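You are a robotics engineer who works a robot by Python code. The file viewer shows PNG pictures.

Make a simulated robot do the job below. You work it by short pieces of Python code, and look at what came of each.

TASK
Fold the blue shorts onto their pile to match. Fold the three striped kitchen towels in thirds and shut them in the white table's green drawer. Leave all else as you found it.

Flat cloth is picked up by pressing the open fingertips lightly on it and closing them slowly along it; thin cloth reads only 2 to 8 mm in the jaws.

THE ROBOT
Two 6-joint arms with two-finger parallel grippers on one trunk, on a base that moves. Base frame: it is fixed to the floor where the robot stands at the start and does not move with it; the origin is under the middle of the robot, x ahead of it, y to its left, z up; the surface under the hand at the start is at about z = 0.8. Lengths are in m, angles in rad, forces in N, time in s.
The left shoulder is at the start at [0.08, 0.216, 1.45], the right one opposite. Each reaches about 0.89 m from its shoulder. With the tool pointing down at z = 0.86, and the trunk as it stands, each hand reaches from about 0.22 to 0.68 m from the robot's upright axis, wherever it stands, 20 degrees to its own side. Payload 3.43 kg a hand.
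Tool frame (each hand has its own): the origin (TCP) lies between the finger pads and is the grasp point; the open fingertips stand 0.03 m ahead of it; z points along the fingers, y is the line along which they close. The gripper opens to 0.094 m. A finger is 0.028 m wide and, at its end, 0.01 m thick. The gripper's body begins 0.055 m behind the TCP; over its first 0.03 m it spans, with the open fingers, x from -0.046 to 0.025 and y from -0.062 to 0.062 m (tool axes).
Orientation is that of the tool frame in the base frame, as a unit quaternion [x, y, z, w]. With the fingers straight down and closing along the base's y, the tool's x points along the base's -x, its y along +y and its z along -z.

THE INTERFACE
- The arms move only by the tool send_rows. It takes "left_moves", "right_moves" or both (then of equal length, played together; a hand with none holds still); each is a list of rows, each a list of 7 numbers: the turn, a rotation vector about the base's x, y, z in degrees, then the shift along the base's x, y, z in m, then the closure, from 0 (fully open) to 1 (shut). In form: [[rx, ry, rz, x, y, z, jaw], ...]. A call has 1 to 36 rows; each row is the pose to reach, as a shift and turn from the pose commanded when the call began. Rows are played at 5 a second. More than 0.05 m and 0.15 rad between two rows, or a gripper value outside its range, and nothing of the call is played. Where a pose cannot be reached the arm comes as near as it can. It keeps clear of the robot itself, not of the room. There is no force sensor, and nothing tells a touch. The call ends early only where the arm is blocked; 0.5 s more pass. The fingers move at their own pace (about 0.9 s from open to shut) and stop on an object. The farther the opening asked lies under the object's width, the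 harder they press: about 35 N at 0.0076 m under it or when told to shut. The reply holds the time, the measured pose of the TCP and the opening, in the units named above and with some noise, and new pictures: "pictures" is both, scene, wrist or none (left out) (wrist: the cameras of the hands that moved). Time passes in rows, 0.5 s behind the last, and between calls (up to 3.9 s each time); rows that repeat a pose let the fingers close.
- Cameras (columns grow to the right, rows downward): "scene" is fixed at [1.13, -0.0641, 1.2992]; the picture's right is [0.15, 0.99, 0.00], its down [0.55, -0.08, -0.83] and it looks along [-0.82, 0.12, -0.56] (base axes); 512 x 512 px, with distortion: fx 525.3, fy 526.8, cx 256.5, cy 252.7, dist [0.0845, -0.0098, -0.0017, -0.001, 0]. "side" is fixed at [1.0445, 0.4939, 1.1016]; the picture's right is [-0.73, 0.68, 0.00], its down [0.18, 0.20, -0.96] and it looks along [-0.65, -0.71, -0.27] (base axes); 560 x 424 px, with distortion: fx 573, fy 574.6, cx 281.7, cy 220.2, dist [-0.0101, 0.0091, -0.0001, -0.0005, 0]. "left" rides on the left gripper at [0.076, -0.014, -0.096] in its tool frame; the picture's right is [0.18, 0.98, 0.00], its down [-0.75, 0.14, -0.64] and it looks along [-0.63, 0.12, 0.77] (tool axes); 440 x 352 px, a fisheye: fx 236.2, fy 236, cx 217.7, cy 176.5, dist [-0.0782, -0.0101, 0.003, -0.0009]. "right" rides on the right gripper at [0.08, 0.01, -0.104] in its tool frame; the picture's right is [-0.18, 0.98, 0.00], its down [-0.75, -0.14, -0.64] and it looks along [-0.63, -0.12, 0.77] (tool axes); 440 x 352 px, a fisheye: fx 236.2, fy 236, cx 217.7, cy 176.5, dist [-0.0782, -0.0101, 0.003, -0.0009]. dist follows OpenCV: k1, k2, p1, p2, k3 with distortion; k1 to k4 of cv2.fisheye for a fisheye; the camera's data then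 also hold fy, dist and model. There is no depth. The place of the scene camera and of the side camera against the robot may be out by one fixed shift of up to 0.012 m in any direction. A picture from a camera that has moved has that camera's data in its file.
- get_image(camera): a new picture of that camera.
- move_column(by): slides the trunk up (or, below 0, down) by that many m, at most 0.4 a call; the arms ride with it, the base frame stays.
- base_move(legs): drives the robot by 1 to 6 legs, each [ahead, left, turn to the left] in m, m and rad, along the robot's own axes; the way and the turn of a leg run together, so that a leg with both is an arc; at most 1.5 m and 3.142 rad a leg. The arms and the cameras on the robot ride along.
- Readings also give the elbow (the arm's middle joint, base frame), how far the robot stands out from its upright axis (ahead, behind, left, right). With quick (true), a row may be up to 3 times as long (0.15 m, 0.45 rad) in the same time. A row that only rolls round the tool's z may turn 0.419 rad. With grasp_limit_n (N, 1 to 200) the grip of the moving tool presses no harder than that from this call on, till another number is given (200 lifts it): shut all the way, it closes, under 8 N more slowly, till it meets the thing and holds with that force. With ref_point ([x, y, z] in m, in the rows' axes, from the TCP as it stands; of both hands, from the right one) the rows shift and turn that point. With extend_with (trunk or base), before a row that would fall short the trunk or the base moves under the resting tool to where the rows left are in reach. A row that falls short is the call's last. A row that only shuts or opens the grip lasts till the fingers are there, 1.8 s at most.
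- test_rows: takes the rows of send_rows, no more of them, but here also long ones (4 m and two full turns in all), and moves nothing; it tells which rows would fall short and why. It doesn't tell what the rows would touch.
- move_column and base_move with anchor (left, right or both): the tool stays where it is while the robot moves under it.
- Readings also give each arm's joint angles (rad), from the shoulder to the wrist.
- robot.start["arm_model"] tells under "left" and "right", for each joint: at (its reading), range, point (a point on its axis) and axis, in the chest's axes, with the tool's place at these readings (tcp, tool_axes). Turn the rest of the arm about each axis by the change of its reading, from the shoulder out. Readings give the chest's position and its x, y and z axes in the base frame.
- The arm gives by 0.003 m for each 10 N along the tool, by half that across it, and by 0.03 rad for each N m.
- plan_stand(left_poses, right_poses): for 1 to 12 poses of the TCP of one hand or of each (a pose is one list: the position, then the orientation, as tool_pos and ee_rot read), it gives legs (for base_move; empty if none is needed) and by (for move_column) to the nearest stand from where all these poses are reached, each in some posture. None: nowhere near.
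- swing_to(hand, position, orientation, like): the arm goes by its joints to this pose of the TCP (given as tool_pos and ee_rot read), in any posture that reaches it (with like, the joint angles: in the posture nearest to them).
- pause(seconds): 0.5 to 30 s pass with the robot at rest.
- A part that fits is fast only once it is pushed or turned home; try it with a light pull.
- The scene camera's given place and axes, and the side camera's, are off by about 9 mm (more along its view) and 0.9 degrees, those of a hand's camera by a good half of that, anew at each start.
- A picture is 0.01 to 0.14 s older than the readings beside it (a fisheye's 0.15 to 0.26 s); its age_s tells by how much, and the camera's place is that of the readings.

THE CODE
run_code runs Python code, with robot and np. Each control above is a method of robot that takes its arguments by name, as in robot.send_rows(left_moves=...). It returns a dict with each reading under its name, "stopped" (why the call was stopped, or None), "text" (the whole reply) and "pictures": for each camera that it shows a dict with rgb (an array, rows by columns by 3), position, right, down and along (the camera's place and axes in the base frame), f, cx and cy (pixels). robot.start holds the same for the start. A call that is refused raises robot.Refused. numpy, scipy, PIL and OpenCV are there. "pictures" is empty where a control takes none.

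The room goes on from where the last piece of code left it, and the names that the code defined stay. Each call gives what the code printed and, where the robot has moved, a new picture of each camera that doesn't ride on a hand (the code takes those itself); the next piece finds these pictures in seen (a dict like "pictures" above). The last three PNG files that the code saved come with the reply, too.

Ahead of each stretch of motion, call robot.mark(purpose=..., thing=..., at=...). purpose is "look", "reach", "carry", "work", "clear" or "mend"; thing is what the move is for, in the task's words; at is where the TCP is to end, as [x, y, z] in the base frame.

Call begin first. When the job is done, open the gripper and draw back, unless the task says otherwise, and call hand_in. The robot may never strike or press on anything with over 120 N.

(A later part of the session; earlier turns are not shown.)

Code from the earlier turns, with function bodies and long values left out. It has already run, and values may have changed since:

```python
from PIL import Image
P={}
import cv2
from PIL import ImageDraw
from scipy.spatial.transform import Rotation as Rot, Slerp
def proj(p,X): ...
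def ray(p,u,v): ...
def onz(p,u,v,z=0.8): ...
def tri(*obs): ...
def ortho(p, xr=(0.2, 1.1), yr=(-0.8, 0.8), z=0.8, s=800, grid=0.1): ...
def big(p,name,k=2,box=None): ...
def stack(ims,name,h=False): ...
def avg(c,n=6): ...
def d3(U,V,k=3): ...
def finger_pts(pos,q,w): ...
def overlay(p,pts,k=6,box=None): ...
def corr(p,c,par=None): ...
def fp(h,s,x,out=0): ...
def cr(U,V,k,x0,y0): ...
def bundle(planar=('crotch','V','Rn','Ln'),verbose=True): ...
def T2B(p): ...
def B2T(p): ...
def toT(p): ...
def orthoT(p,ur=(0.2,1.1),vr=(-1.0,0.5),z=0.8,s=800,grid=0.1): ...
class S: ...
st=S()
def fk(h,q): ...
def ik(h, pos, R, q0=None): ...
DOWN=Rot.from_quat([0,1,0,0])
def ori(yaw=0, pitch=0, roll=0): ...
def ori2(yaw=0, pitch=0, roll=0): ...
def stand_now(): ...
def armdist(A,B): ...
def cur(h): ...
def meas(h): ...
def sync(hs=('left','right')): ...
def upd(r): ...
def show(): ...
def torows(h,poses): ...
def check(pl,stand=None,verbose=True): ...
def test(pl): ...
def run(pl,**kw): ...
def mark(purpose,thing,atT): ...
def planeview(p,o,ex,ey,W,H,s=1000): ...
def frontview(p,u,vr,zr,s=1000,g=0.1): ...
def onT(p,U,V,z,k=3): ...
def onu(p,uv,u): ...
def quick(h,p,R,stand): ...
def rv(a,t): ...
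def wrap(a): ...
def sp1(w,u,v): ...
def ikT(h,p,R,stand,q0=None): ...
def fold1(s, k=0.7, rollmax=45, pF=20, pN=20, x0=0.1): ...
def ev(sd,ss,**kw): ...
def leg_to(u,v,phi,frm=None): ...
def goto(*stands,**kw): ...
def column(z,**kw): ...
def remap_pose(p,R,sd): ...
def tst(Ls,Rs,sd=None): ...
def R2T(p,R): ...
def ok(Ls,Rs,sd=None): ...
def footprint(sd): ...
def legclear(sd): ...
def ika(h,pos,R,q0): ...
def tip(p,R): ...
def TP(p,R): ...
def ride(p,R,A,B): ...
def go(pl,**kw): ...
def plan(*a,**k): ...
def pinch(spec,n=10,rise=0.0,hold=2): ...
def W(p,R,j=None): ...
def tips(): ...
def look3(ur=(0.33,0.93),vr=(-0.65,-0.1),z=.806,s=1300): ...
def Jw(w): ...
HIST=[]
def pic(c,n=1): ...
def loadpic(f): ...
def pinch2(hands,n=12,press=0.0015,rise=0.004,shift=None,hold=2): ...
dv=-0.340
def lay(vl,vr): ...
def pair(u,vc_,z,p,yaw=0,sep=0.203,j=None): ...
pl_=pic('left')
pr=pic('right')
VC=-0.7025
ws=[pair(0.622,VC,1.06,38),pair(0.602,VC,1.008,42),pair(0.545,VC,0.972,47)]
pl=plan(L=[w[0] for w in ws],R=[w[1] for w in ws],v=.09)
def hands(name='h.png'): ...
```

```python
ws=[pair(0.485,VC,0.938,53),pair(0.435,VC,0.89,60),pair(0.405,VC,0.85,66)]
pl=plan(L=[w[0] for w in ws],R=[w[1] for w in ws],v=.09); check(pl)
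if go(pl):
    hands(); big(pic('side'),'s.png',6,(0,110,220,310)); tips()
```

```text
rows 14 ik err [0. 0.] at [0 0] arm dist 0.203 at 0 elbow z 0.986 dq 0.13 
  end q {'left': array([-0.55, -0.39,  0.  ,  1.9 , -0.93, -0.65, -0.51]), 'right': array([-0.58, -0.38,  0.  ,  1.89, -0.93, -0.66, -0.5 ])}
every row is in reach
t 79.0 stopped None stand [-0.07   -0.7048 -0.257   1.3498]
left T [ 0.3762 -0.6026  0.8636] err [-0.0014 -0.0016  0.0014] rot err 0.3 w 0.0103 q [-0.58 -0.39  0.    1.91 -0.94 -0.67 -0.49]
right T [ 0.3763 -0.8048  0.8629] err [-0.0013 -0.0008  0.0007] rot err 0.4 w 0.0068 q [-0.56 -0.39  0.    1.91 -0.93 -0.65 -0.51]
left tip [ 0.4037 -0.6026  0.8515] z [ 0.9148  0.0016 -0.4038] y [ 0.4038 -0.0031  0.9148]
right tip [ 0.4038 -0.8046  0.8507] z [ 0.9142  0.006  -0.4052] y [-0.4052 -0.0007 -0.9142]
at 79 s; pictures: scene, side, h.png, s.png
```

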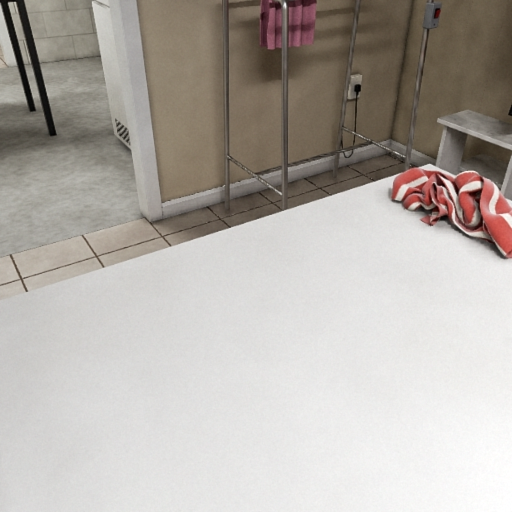

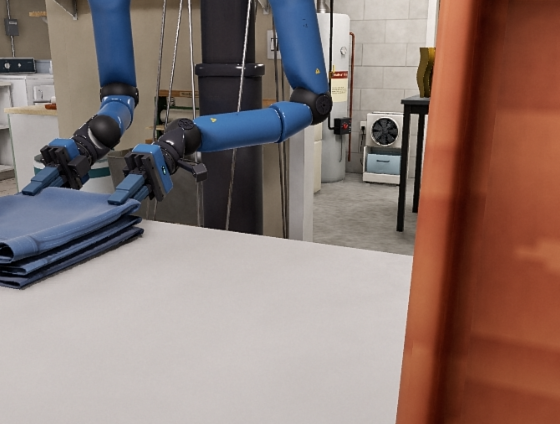

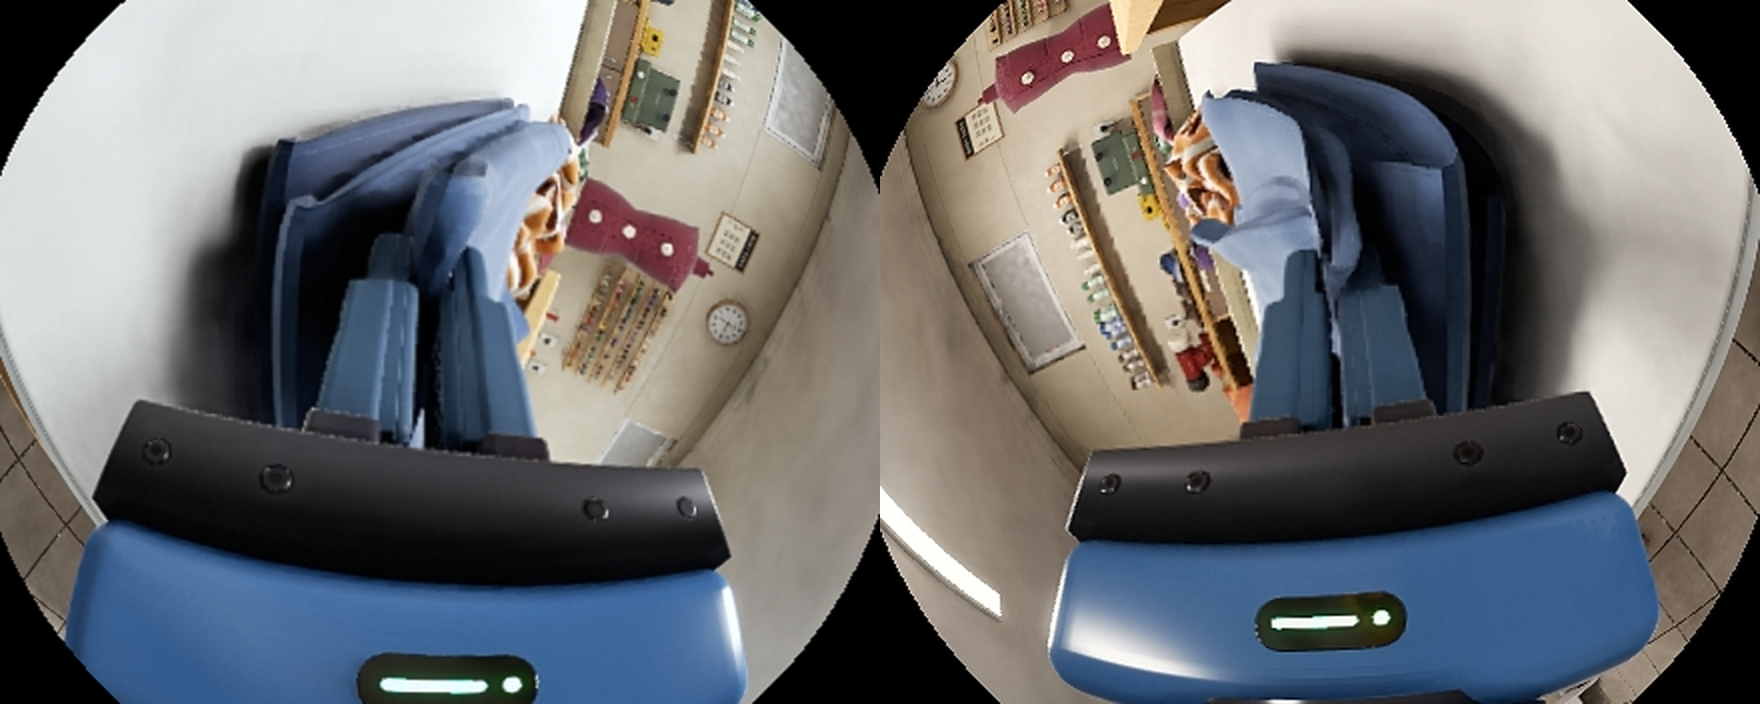

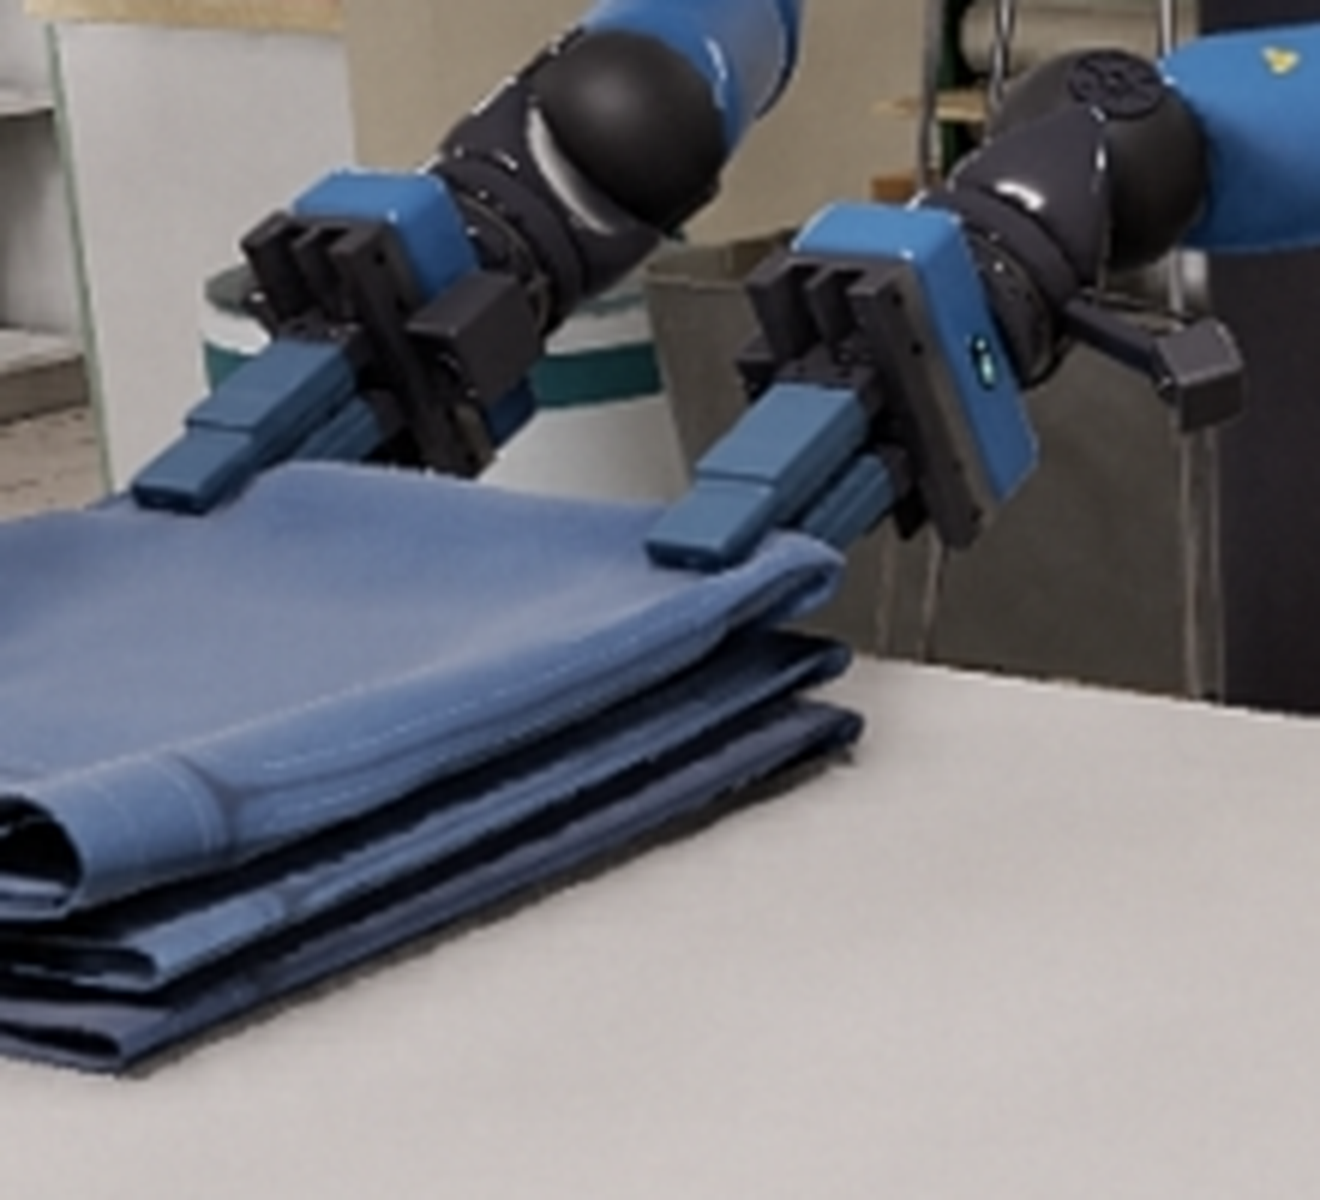

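```python
ws=[pair(0.401,VC,0.850,66),pair(0.404,VC,0.860,66,j=Jw(.03)),pair(0.345,VC,0.880,64),]
Ls=[w[0] for w in ws]+[W((0.36,-0.59,0.94),ori(-55,48),0.3),W((0.47,-0.56,1.0),ori(-15,28),0)]
Rs=[w[1] for w in ws]+[W((0.36,-0.79,0.94),ori(55,48),0.3),W((0.50,-0.75,1.0),ori(0,28),0)]
pl=plan(L=Ls,R=Rs,v=[.04,.04,.08,.15,.18],w=.7,smooth=.12); check(pl)
mark('clear','blue shorts',Rs[-1][0])
if go(pl):
    hands(); big(pic('side'),'s.png',6,(0,150,220,310)); stack([orthoT(P[c],(0.3,0.8),(-0.95,-0.5),.84,1700,.05) for c in('left','right')],'a.png',True)
```

```text
rows 20 ik err [0. 0.] at [0 0] arm dist 0.180 at 15 elbow z 0.986 dq 0.12 
  end q {'left': array([-0.19,  0.21,  0.  ,  2.18, -0.1 , -1.9 , -0.12]), 'right': array([-0.43,  0.35,  0.  ,  1.96, -0.2 , -1.85,  0.32])}
every row is in reach
t 83.4 stopped None stand [-0.0701 -0.7048 -0.257   1.3498]
left T [ 0.4545 -0.5609  1.0272] err [-0.0014 -0.0009  0.0007] rot err 0.5 w 0.0935 q [-0.21  0.21  0.    2.17 -0.1  -1.91 -0.12]
right T [ 0.4843 -0.7515  1.0271] err [-0.0016 -0.0015  0.0006] rot err 0.3 w 0.0935 q [-0.42  0.34  0.    1.98 -0.2  -1.86  0.31]
at 83 s; pictures: scene, side, h.png, s.png, a.png
```

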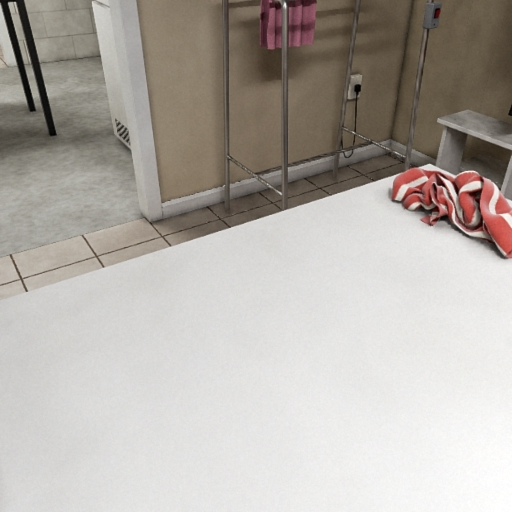

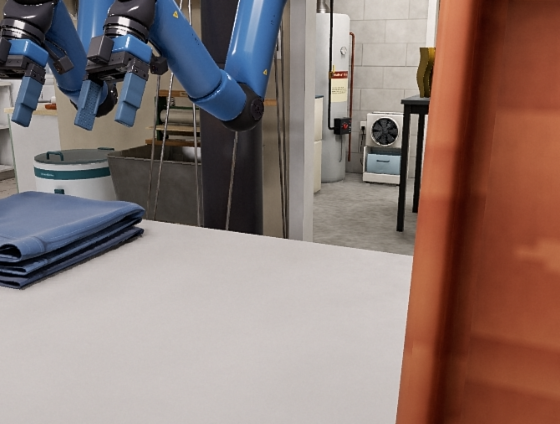

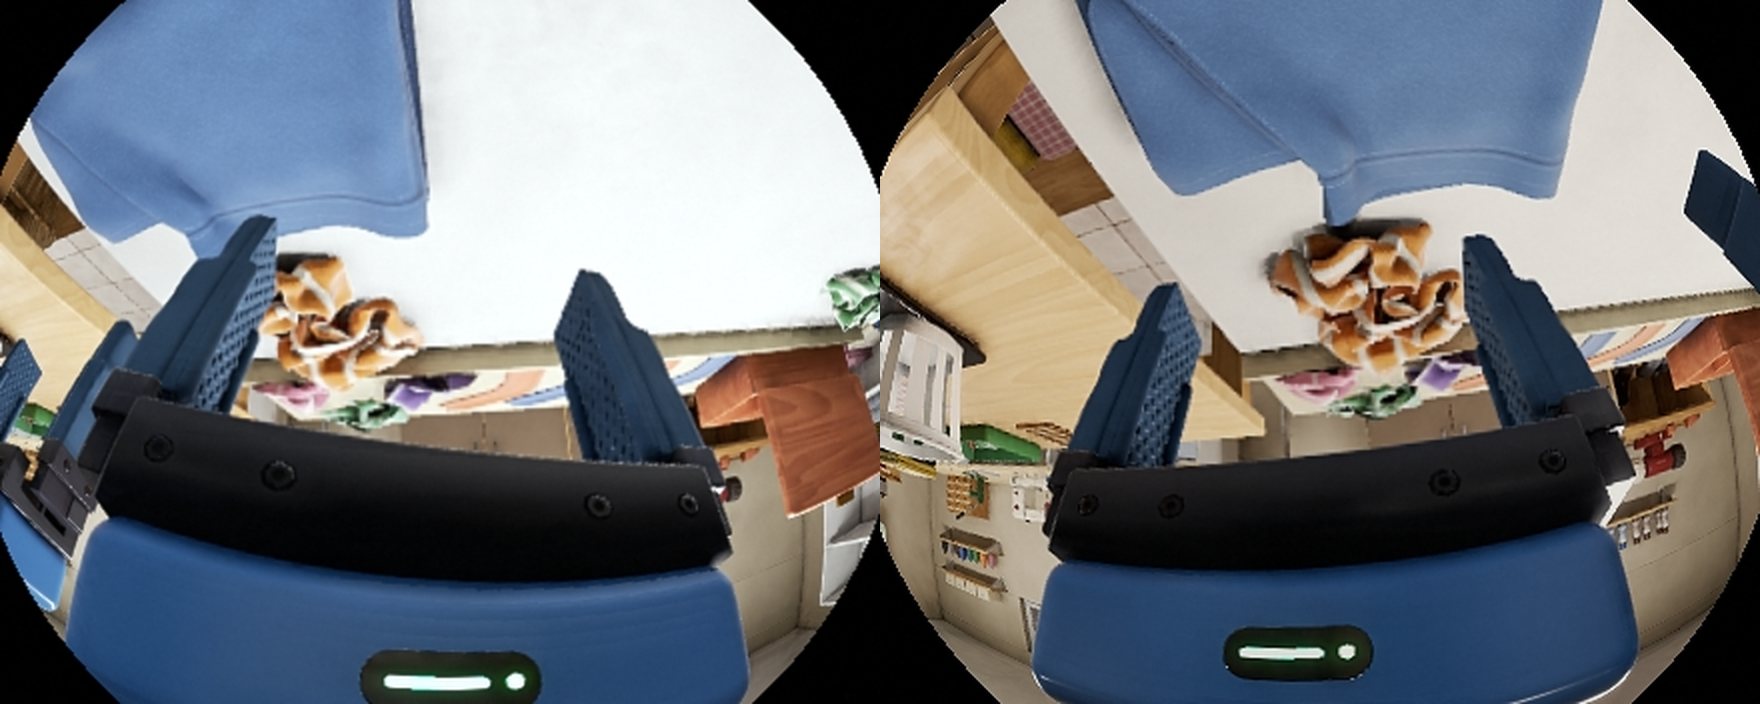

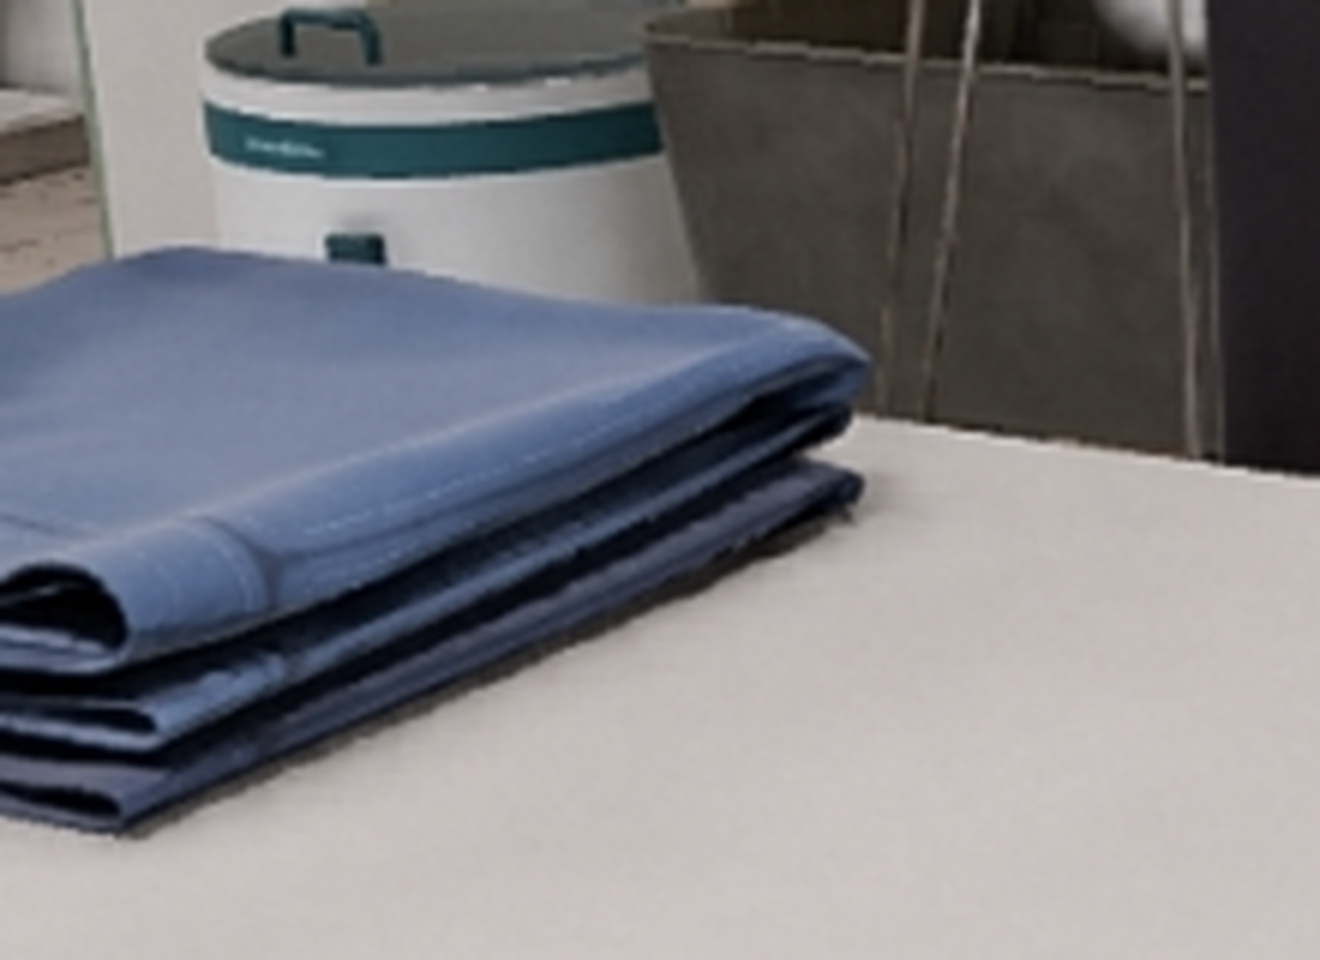

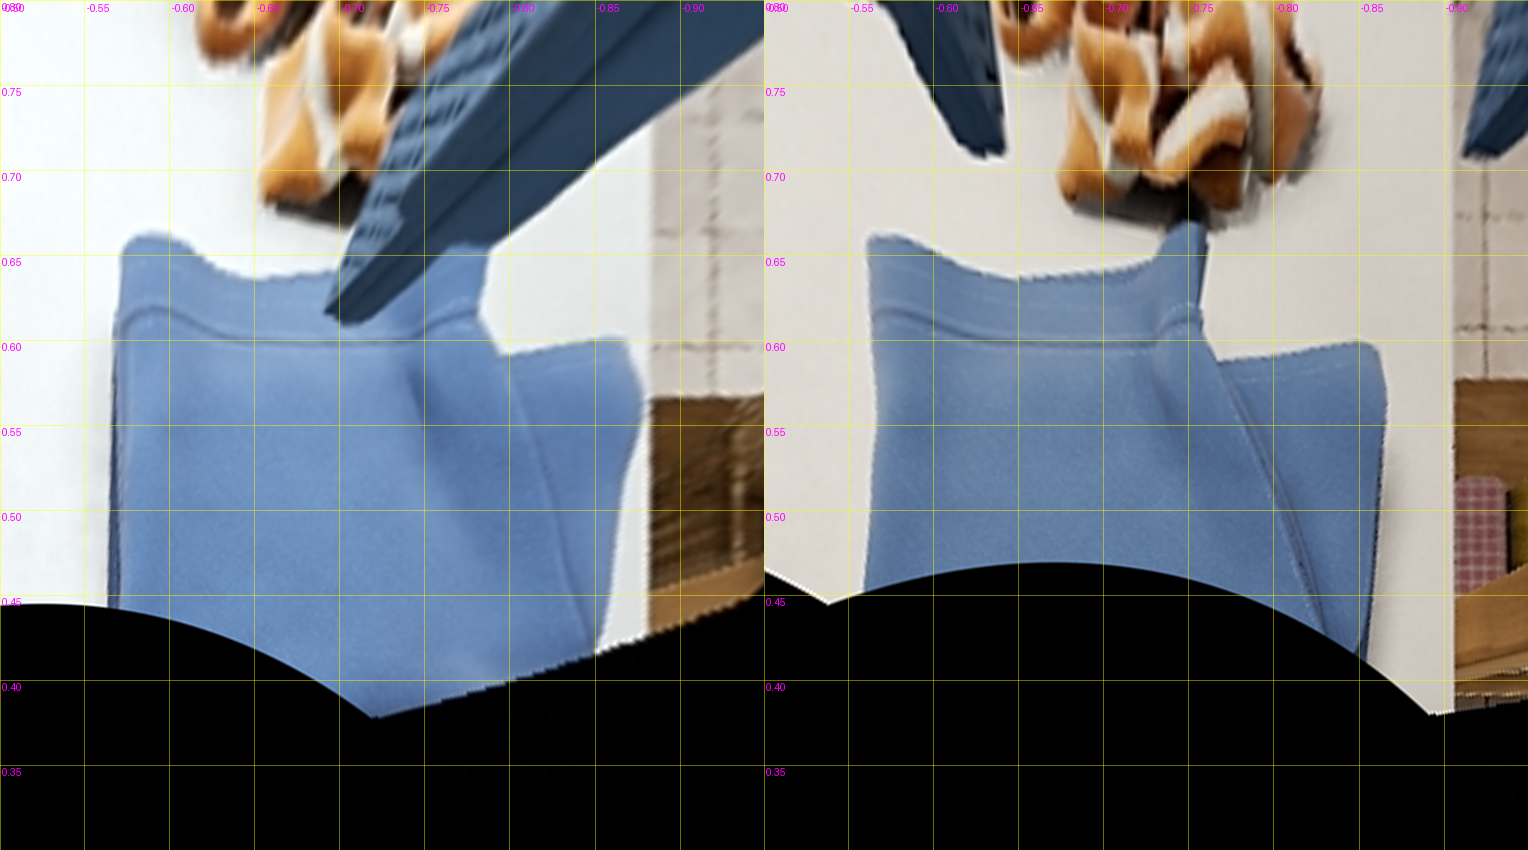

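```python
OR1=[pic('left',4),pic('right',4)]
def persp(p,c,size,px=900,up=(1,0,0)):
    # undistorted close-up about table-frame point c, 'size' m wide at that distance
    q=toT(p); a=np.array(c)-q['position']; D=np.linalg.norm(a); a/=D; upv=np.array(up,float); r=np.cross(a,upv); r/=np.linalg.norm(r); dn=np.cross(a,r)
    f=px*D/size; g=(np.arange(px)+.5-px/2)/f
    X=q['position']+a+g[None,:,None]*r+g[:,None,None]*dn; uv=proj(q,X).astype(np.float32)
    im=cv2.remap(np.ascontiguousarray(p['rgb']),uv[...,0],uv[...,1],cv2.INTER_LANCZOS4)
    return dict(rgb=im,position=p['position'],right=T2B(r),down=T2B(dn),along=T2B(a),f=f,fy=f,cx=px/2-.5,cy=px/2-.5,dist=np.zeros(5),model='radial')
V={}
def views(ps,c,size,name='v.png',px=850,up=(1,0,0)):
    vs=[persp(p,c,size,px,up) for p in ps]; ims=[]
    for v in vs:
        im=Image.fromarray(v['rgb']); d=ImageDraw.Draw(im)
        for t in range(100,px,100): d.line([(t,0),(t,8)],fill=(255,0,255)); d.text((t+2,8),str(t),fill=(255,0,255)); d.line([(0,t),(8,t)],fill=(255,0,255)); d.text((10,t-5),str(t),fill=(255,0,255))
        ims.append(im)
    stack(ims,name,True); V[name]=vs; return vs
def triT(*obs):
    X,e=tri(*obs); return B2T(X),e
views(OR1,(0.83,-0.72,0.83),0.36,up=(0,0,1))
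```

```text
at 83 s; pictures: v.png
```

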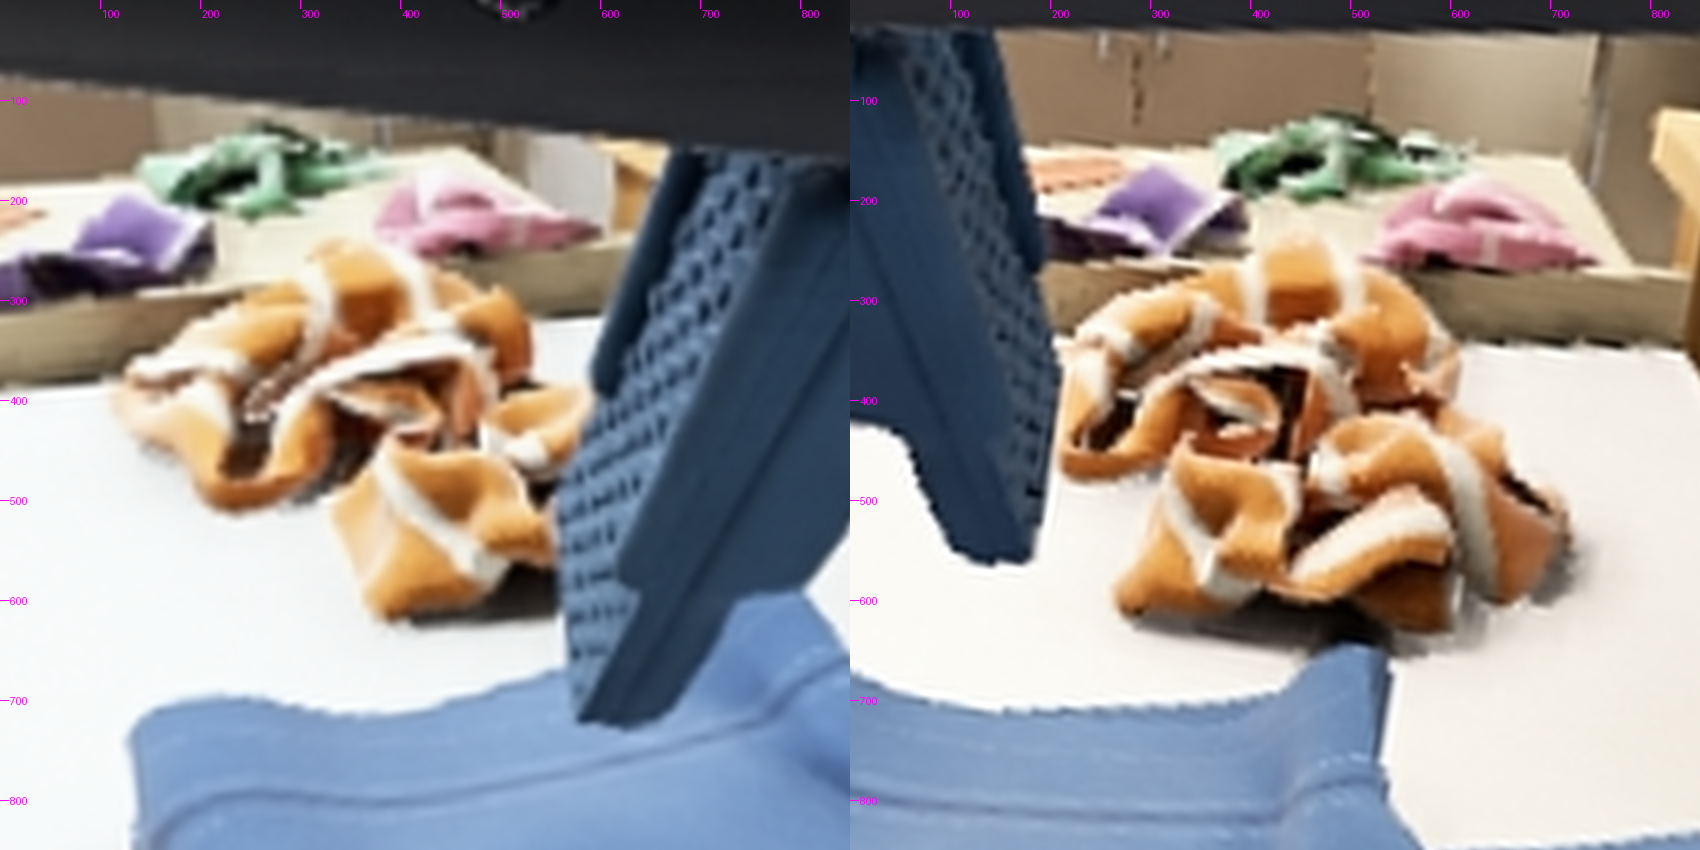

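```python
A=stand_now(); B=np.array([0.10,-0.47,12,A[3]]); M=np.array([-0.02,-0.56,6,A[3]])
print([round(legclear(A+(B-A)*t),3) for t in np.linspace(0,1,6)])
mark('reach','orange striped kitchen towel',(0.82,-0.68,0.95))
goto(tuple(B[:3])); tips()
Rt=W((0.815,-0.70,0.935),ori2(-5,8))
pl=plan(R=[Rt],v=.2); check(pl)
if go(pl):
    OR2=pic('right',4); big(OR2,'r.png',3); views([OR2],(0.84,-0.71,0.83),0.36,px=1100)
```

```text
[np.float64(0.136), np.float64(0.101), np.float64(0.07), np.float64(0.085), np.float64(0.101), np.float64(0.115)]
[[0.19357237733636504, 0.21653654401691422, 0.21392492260389873]] None
t 86.2 stopped None stand [ 0.1011 -0.4638 11.8897  1.3498]
left T [ 0.5857 -0.2163  1.0267] err [0. 0. 0.] rot err 0.0 w 0.0935 q [-0.21  0.21  0.    2.17 -0.11 -1.91 -0.12]
right T [ 0.6543 -0.3961  1.0272] err [0. 0. 0.] rot err 0.0 w 0.0935 q [-0.42  0.34  0.    1.98 -0.2  -1.86  0.31]
left tip [ 0.5993 -0.2133  1.0002] z [ 0.4559  0.0989 -0.8845] y [0.0274 0.9918 0.125 ]
right tip [ 0.6681 -0.3933  1.0007] z [ 0.4594  0.0948 -0.8832] y [-0.2095  0.9778 -0.004 ]
rows 12 ik err [0. 0.] at [0 0] arm dist 0.198 at 0 elbow z 1.003 dq 0.11 
  end q {'left': array([-0.21,  0.21,  0.  ,  2.17, -0.1 , -1.9 , -0.12]), 'right': array([ 0.28,  0.66,  0.  ,  1.29, -0.  , -1.8 ,  0.02])}
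every row is in reach
t 89.0 stopped None stand [ 0.101  -0.464  11.7751  1.3498]
left T [ 0.5851 -0.2174  1.0272] err [-0.0006 -0.0012  0.0005] rot err 0.1 w 0.0935 q [-0.21  0.21  0.    2.17 -0.11 -1.91 -0.12]
right T [ 0.8108 -0.7012  0.9652] err [-0.0001 -0.0016  0.0005] rot err 0.3 w 0.0935 q [ 0.28  0.66  0.    1.29  0.   -1.81  0.02]
at 89 s; pictures: scene, side, r.png, v.png
```

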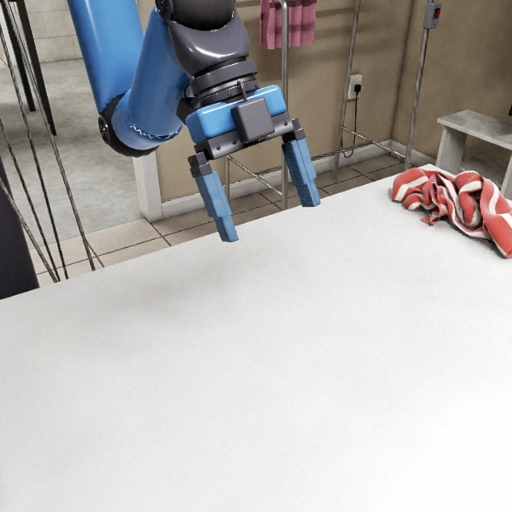

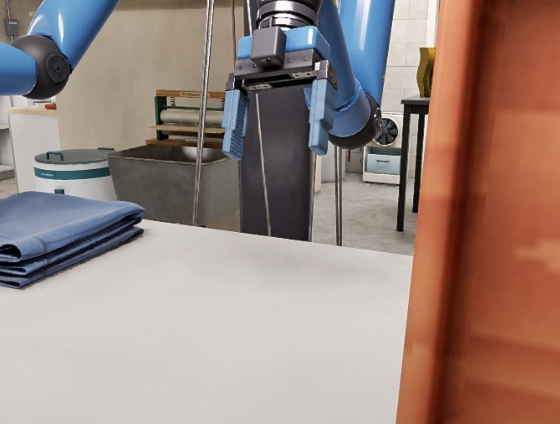

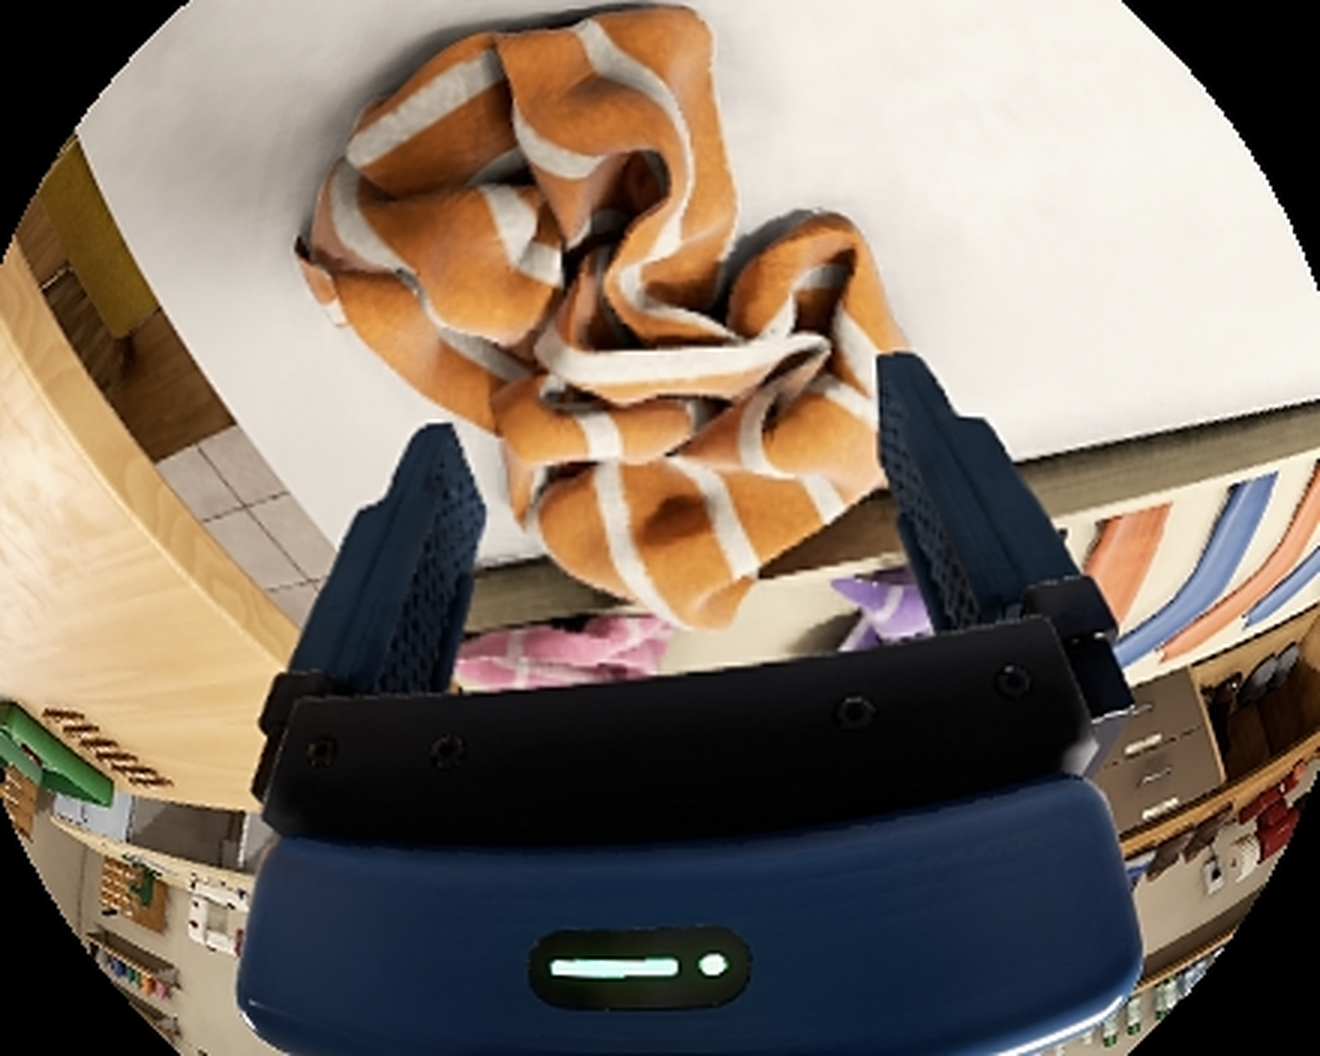

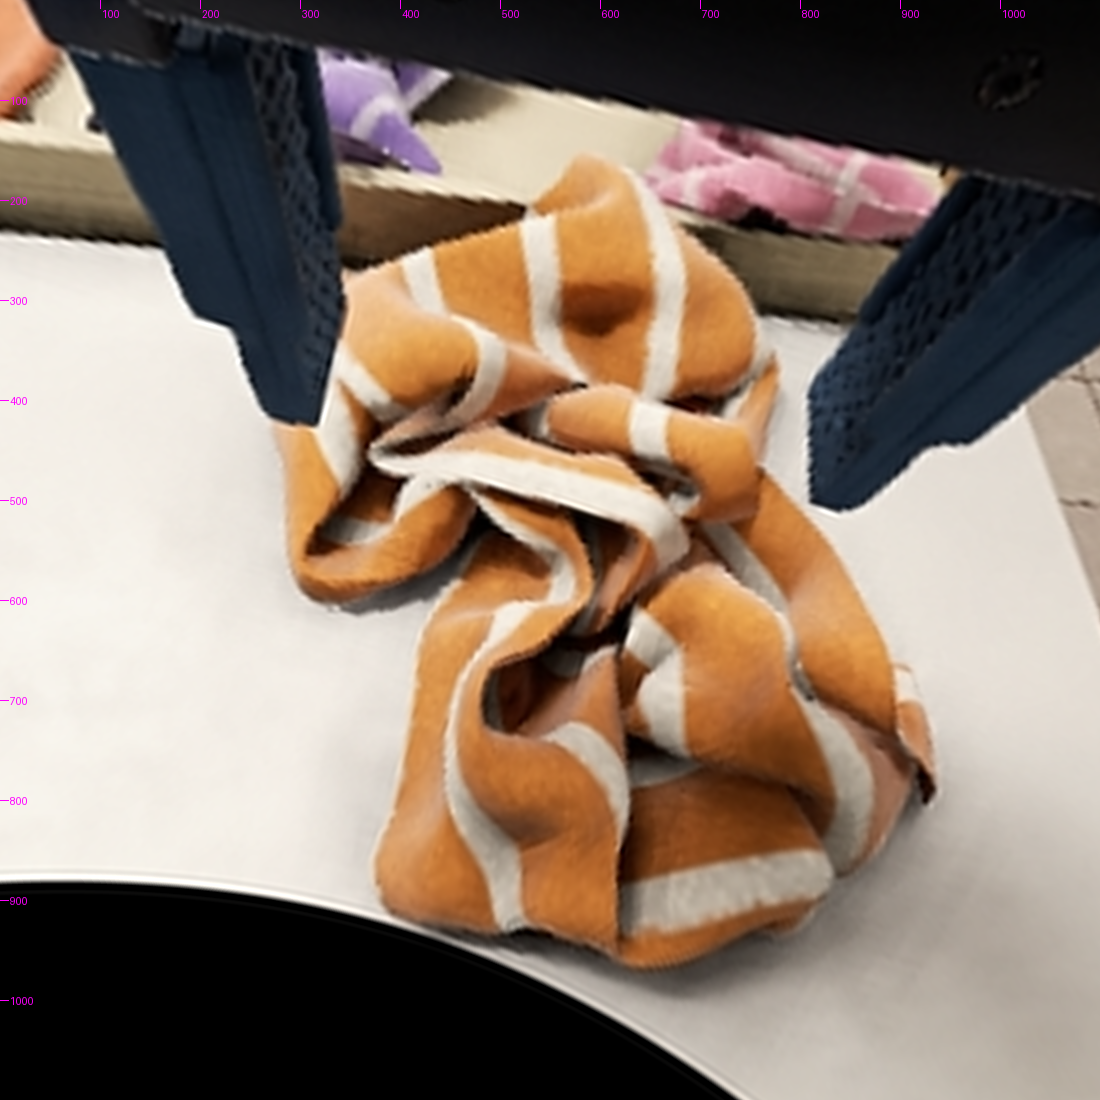

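```python
print([(i,p['cam'],p['t']) for i,p in enumerate(HIST) if p['cam'] in('left','right')])
def hp(c,t): return [p for p in HIST if p['cam']==c and abs(p['t']-t)<.06][-1]
views([hp('left',70.8),hp('left',75.6)],(0.87,-0.66,0.82),0.33,'a.png')
views([hp('right',75.6),OR2],(0.80,-0.78,0.82),0.25,'b.png')
```

```text
[(0, 'right', 54.7), (1, 'left', 54.7), (4, 'right', 61.6), (5, 'left', 61.6), (8, 'right', 63.7), (9, 'left', 63.7), (12, 'right', 70.8), (13, 'left', 70.8), (16, 'left', 70.8), (17, 'right', 70.8), (19, 'left', 75.6), (20, 'right', 75.6), (22, 'left', 79.0), (23, 'right', 79.0), (25, 'left', 83.4), (26, 'right', 83.4), (28, 'left', 83.4), (29, 'right', 83.4), (30, 'right', 89.0)]
at 89 s; pictures: a.png, b.png
```

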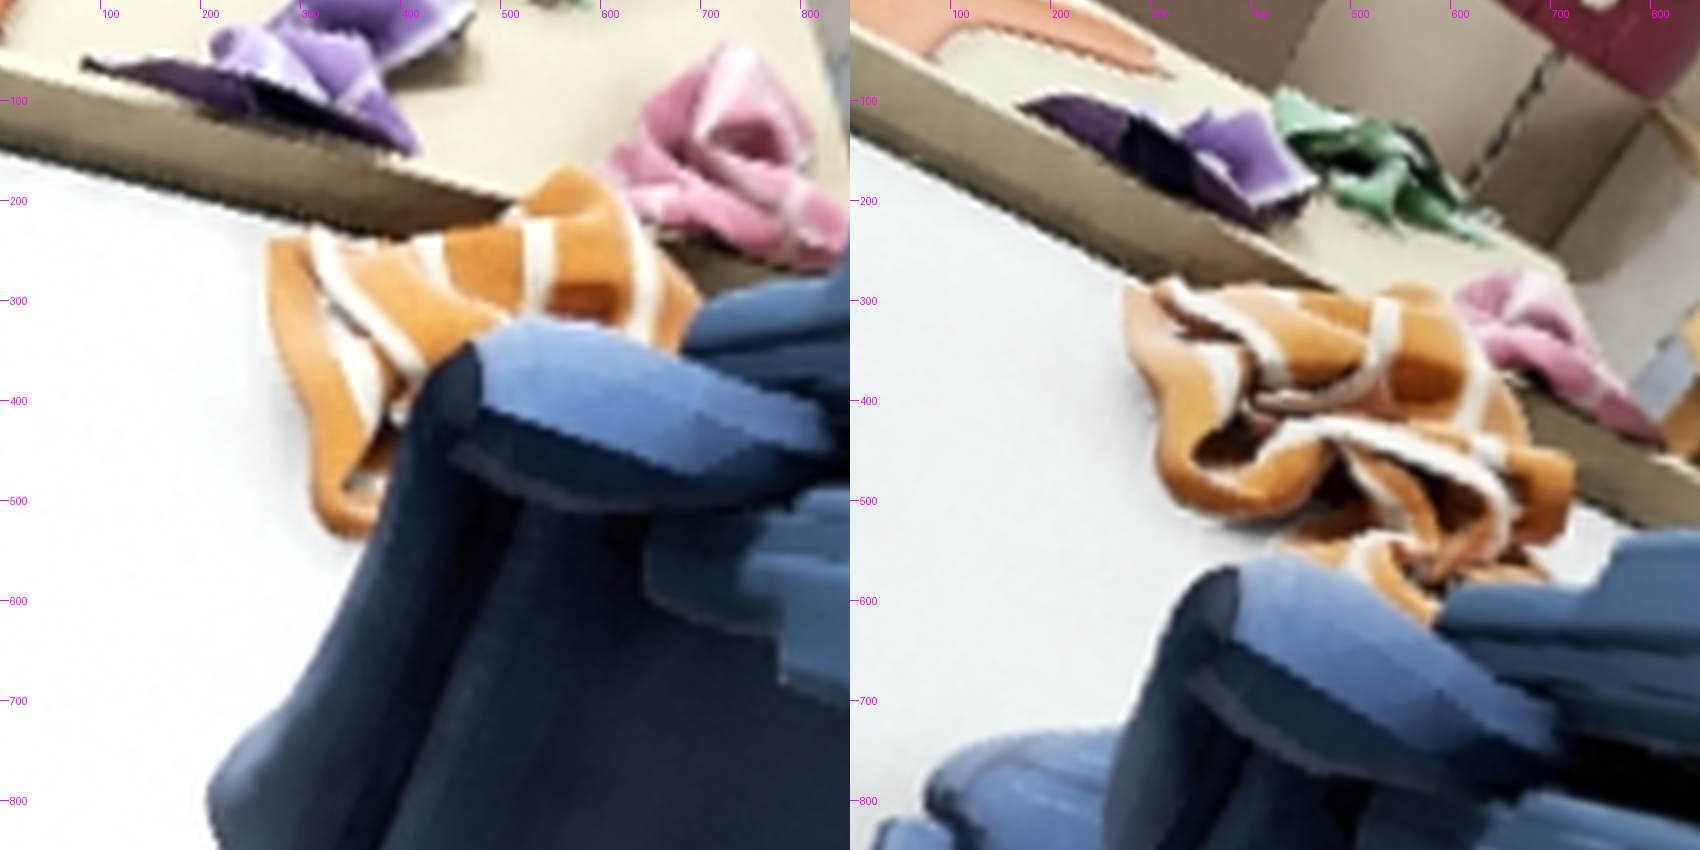

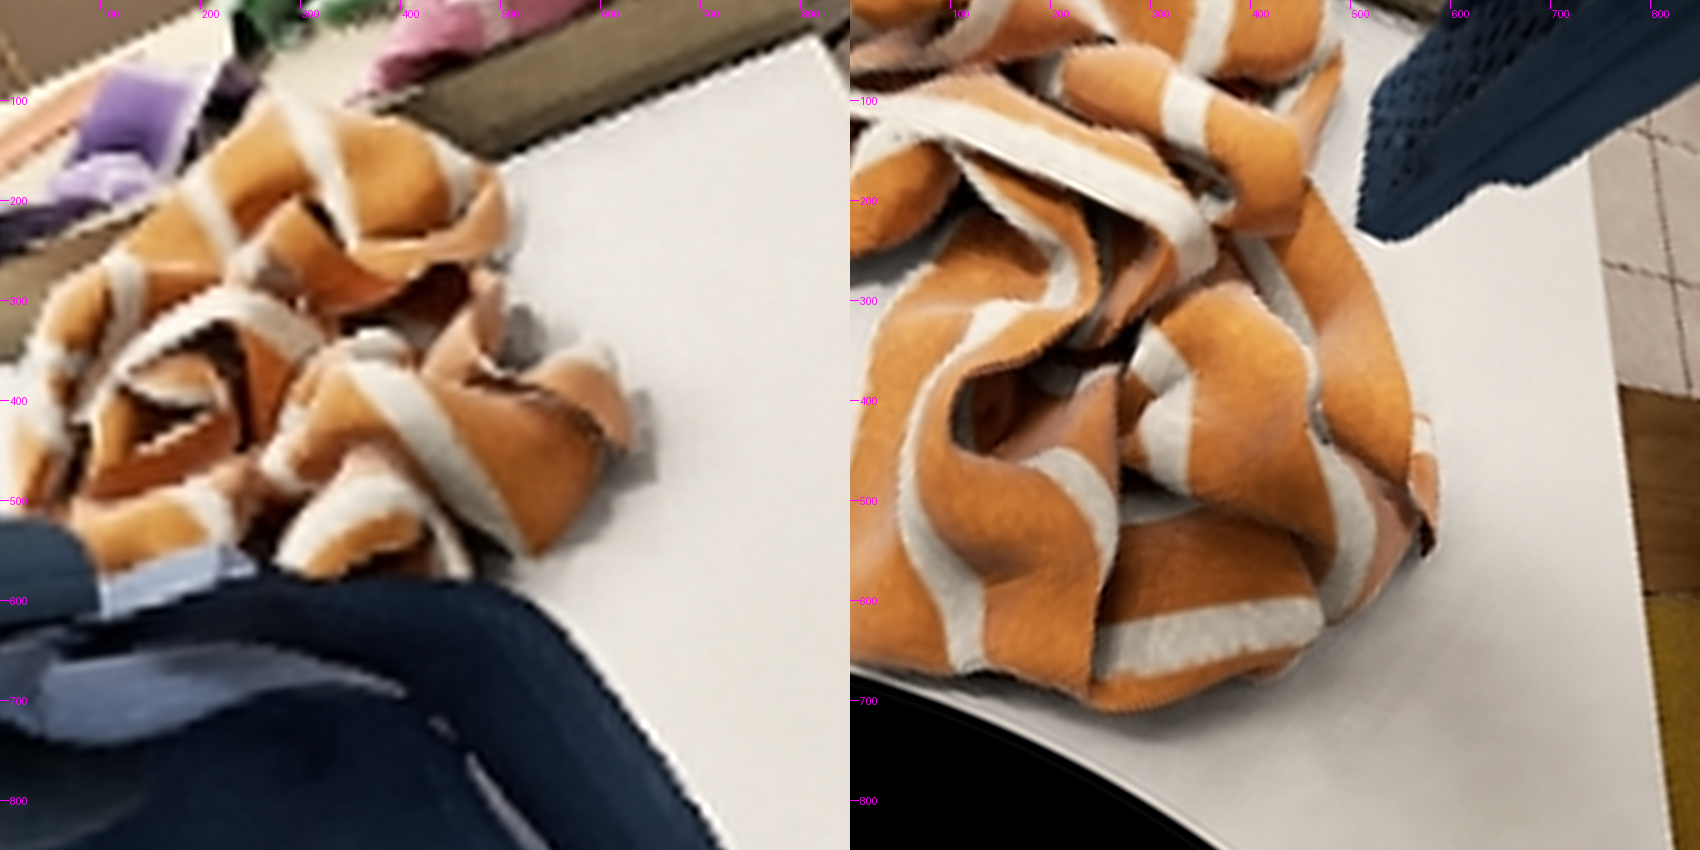

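```python
va,vb=V['a.png']
print(triT((va,268,240),(vb,272,285)))
print('first stripe end',triT((va,315,232),(vb,315,282)))
print('loop',triT((va,330,535),(vb,370,512)))
print(B2T(onz(va,268,240,.802)),B2T(onz(va,268,240,.815)))
print('back edge',[B2T(onz(va,*a,.80)) for a in [(0,150),(250,215)]],[B2T(onz(vb,*a,.80)) for a in [(0,110),(300,275)]])
print('purple tip',triT((va,418,155),(vb,405,228)), 'pink',triT((va,82,63),(vb,165,107)))
views([OR1[0],hp('right',75.6)],(0.93,-0.62,0.81),0.22,'b.png',up=(1,0,1))
stack([orthoT(p,(0.7,1.05),(-0.85,-0.5),.805,2400,.05) for p in (hp('left',70.8),hp('left',75.6))],'a.png',True)
```

```text
(array([ 0.975 , -0.5959,  0.7936]), [0.0005, 0.0005])
first stripe end (array([ 0.9756, -0.6133,  0.8044]), [0.0015, 0.0015])
loop (array([ 0.819 , -0.6364,  0.8069]), [0.0087, 0.0087])
[ 0.9665 -0.595   0.802 ] [ 0.9535 -0.5929  0.815 ]
back edge [array([ 0.9838, -0.4799,  0.8   ]), array([ 0.9809, -0.5864,  0.8   ])] [array([ 0.997 , -0.4575,  0.8   ]), array([ 0.9843, -0.6055,  0.8   ])]
purple tip (array([ 1.0021, -0.6452,  0.8381]), [0.0055, 0.0055]) pink (array([ 1.0115, -0.5123,  0.832 ]), [0.0071, 0.0071])
at 89 s; pictures: b.png, a.png
```

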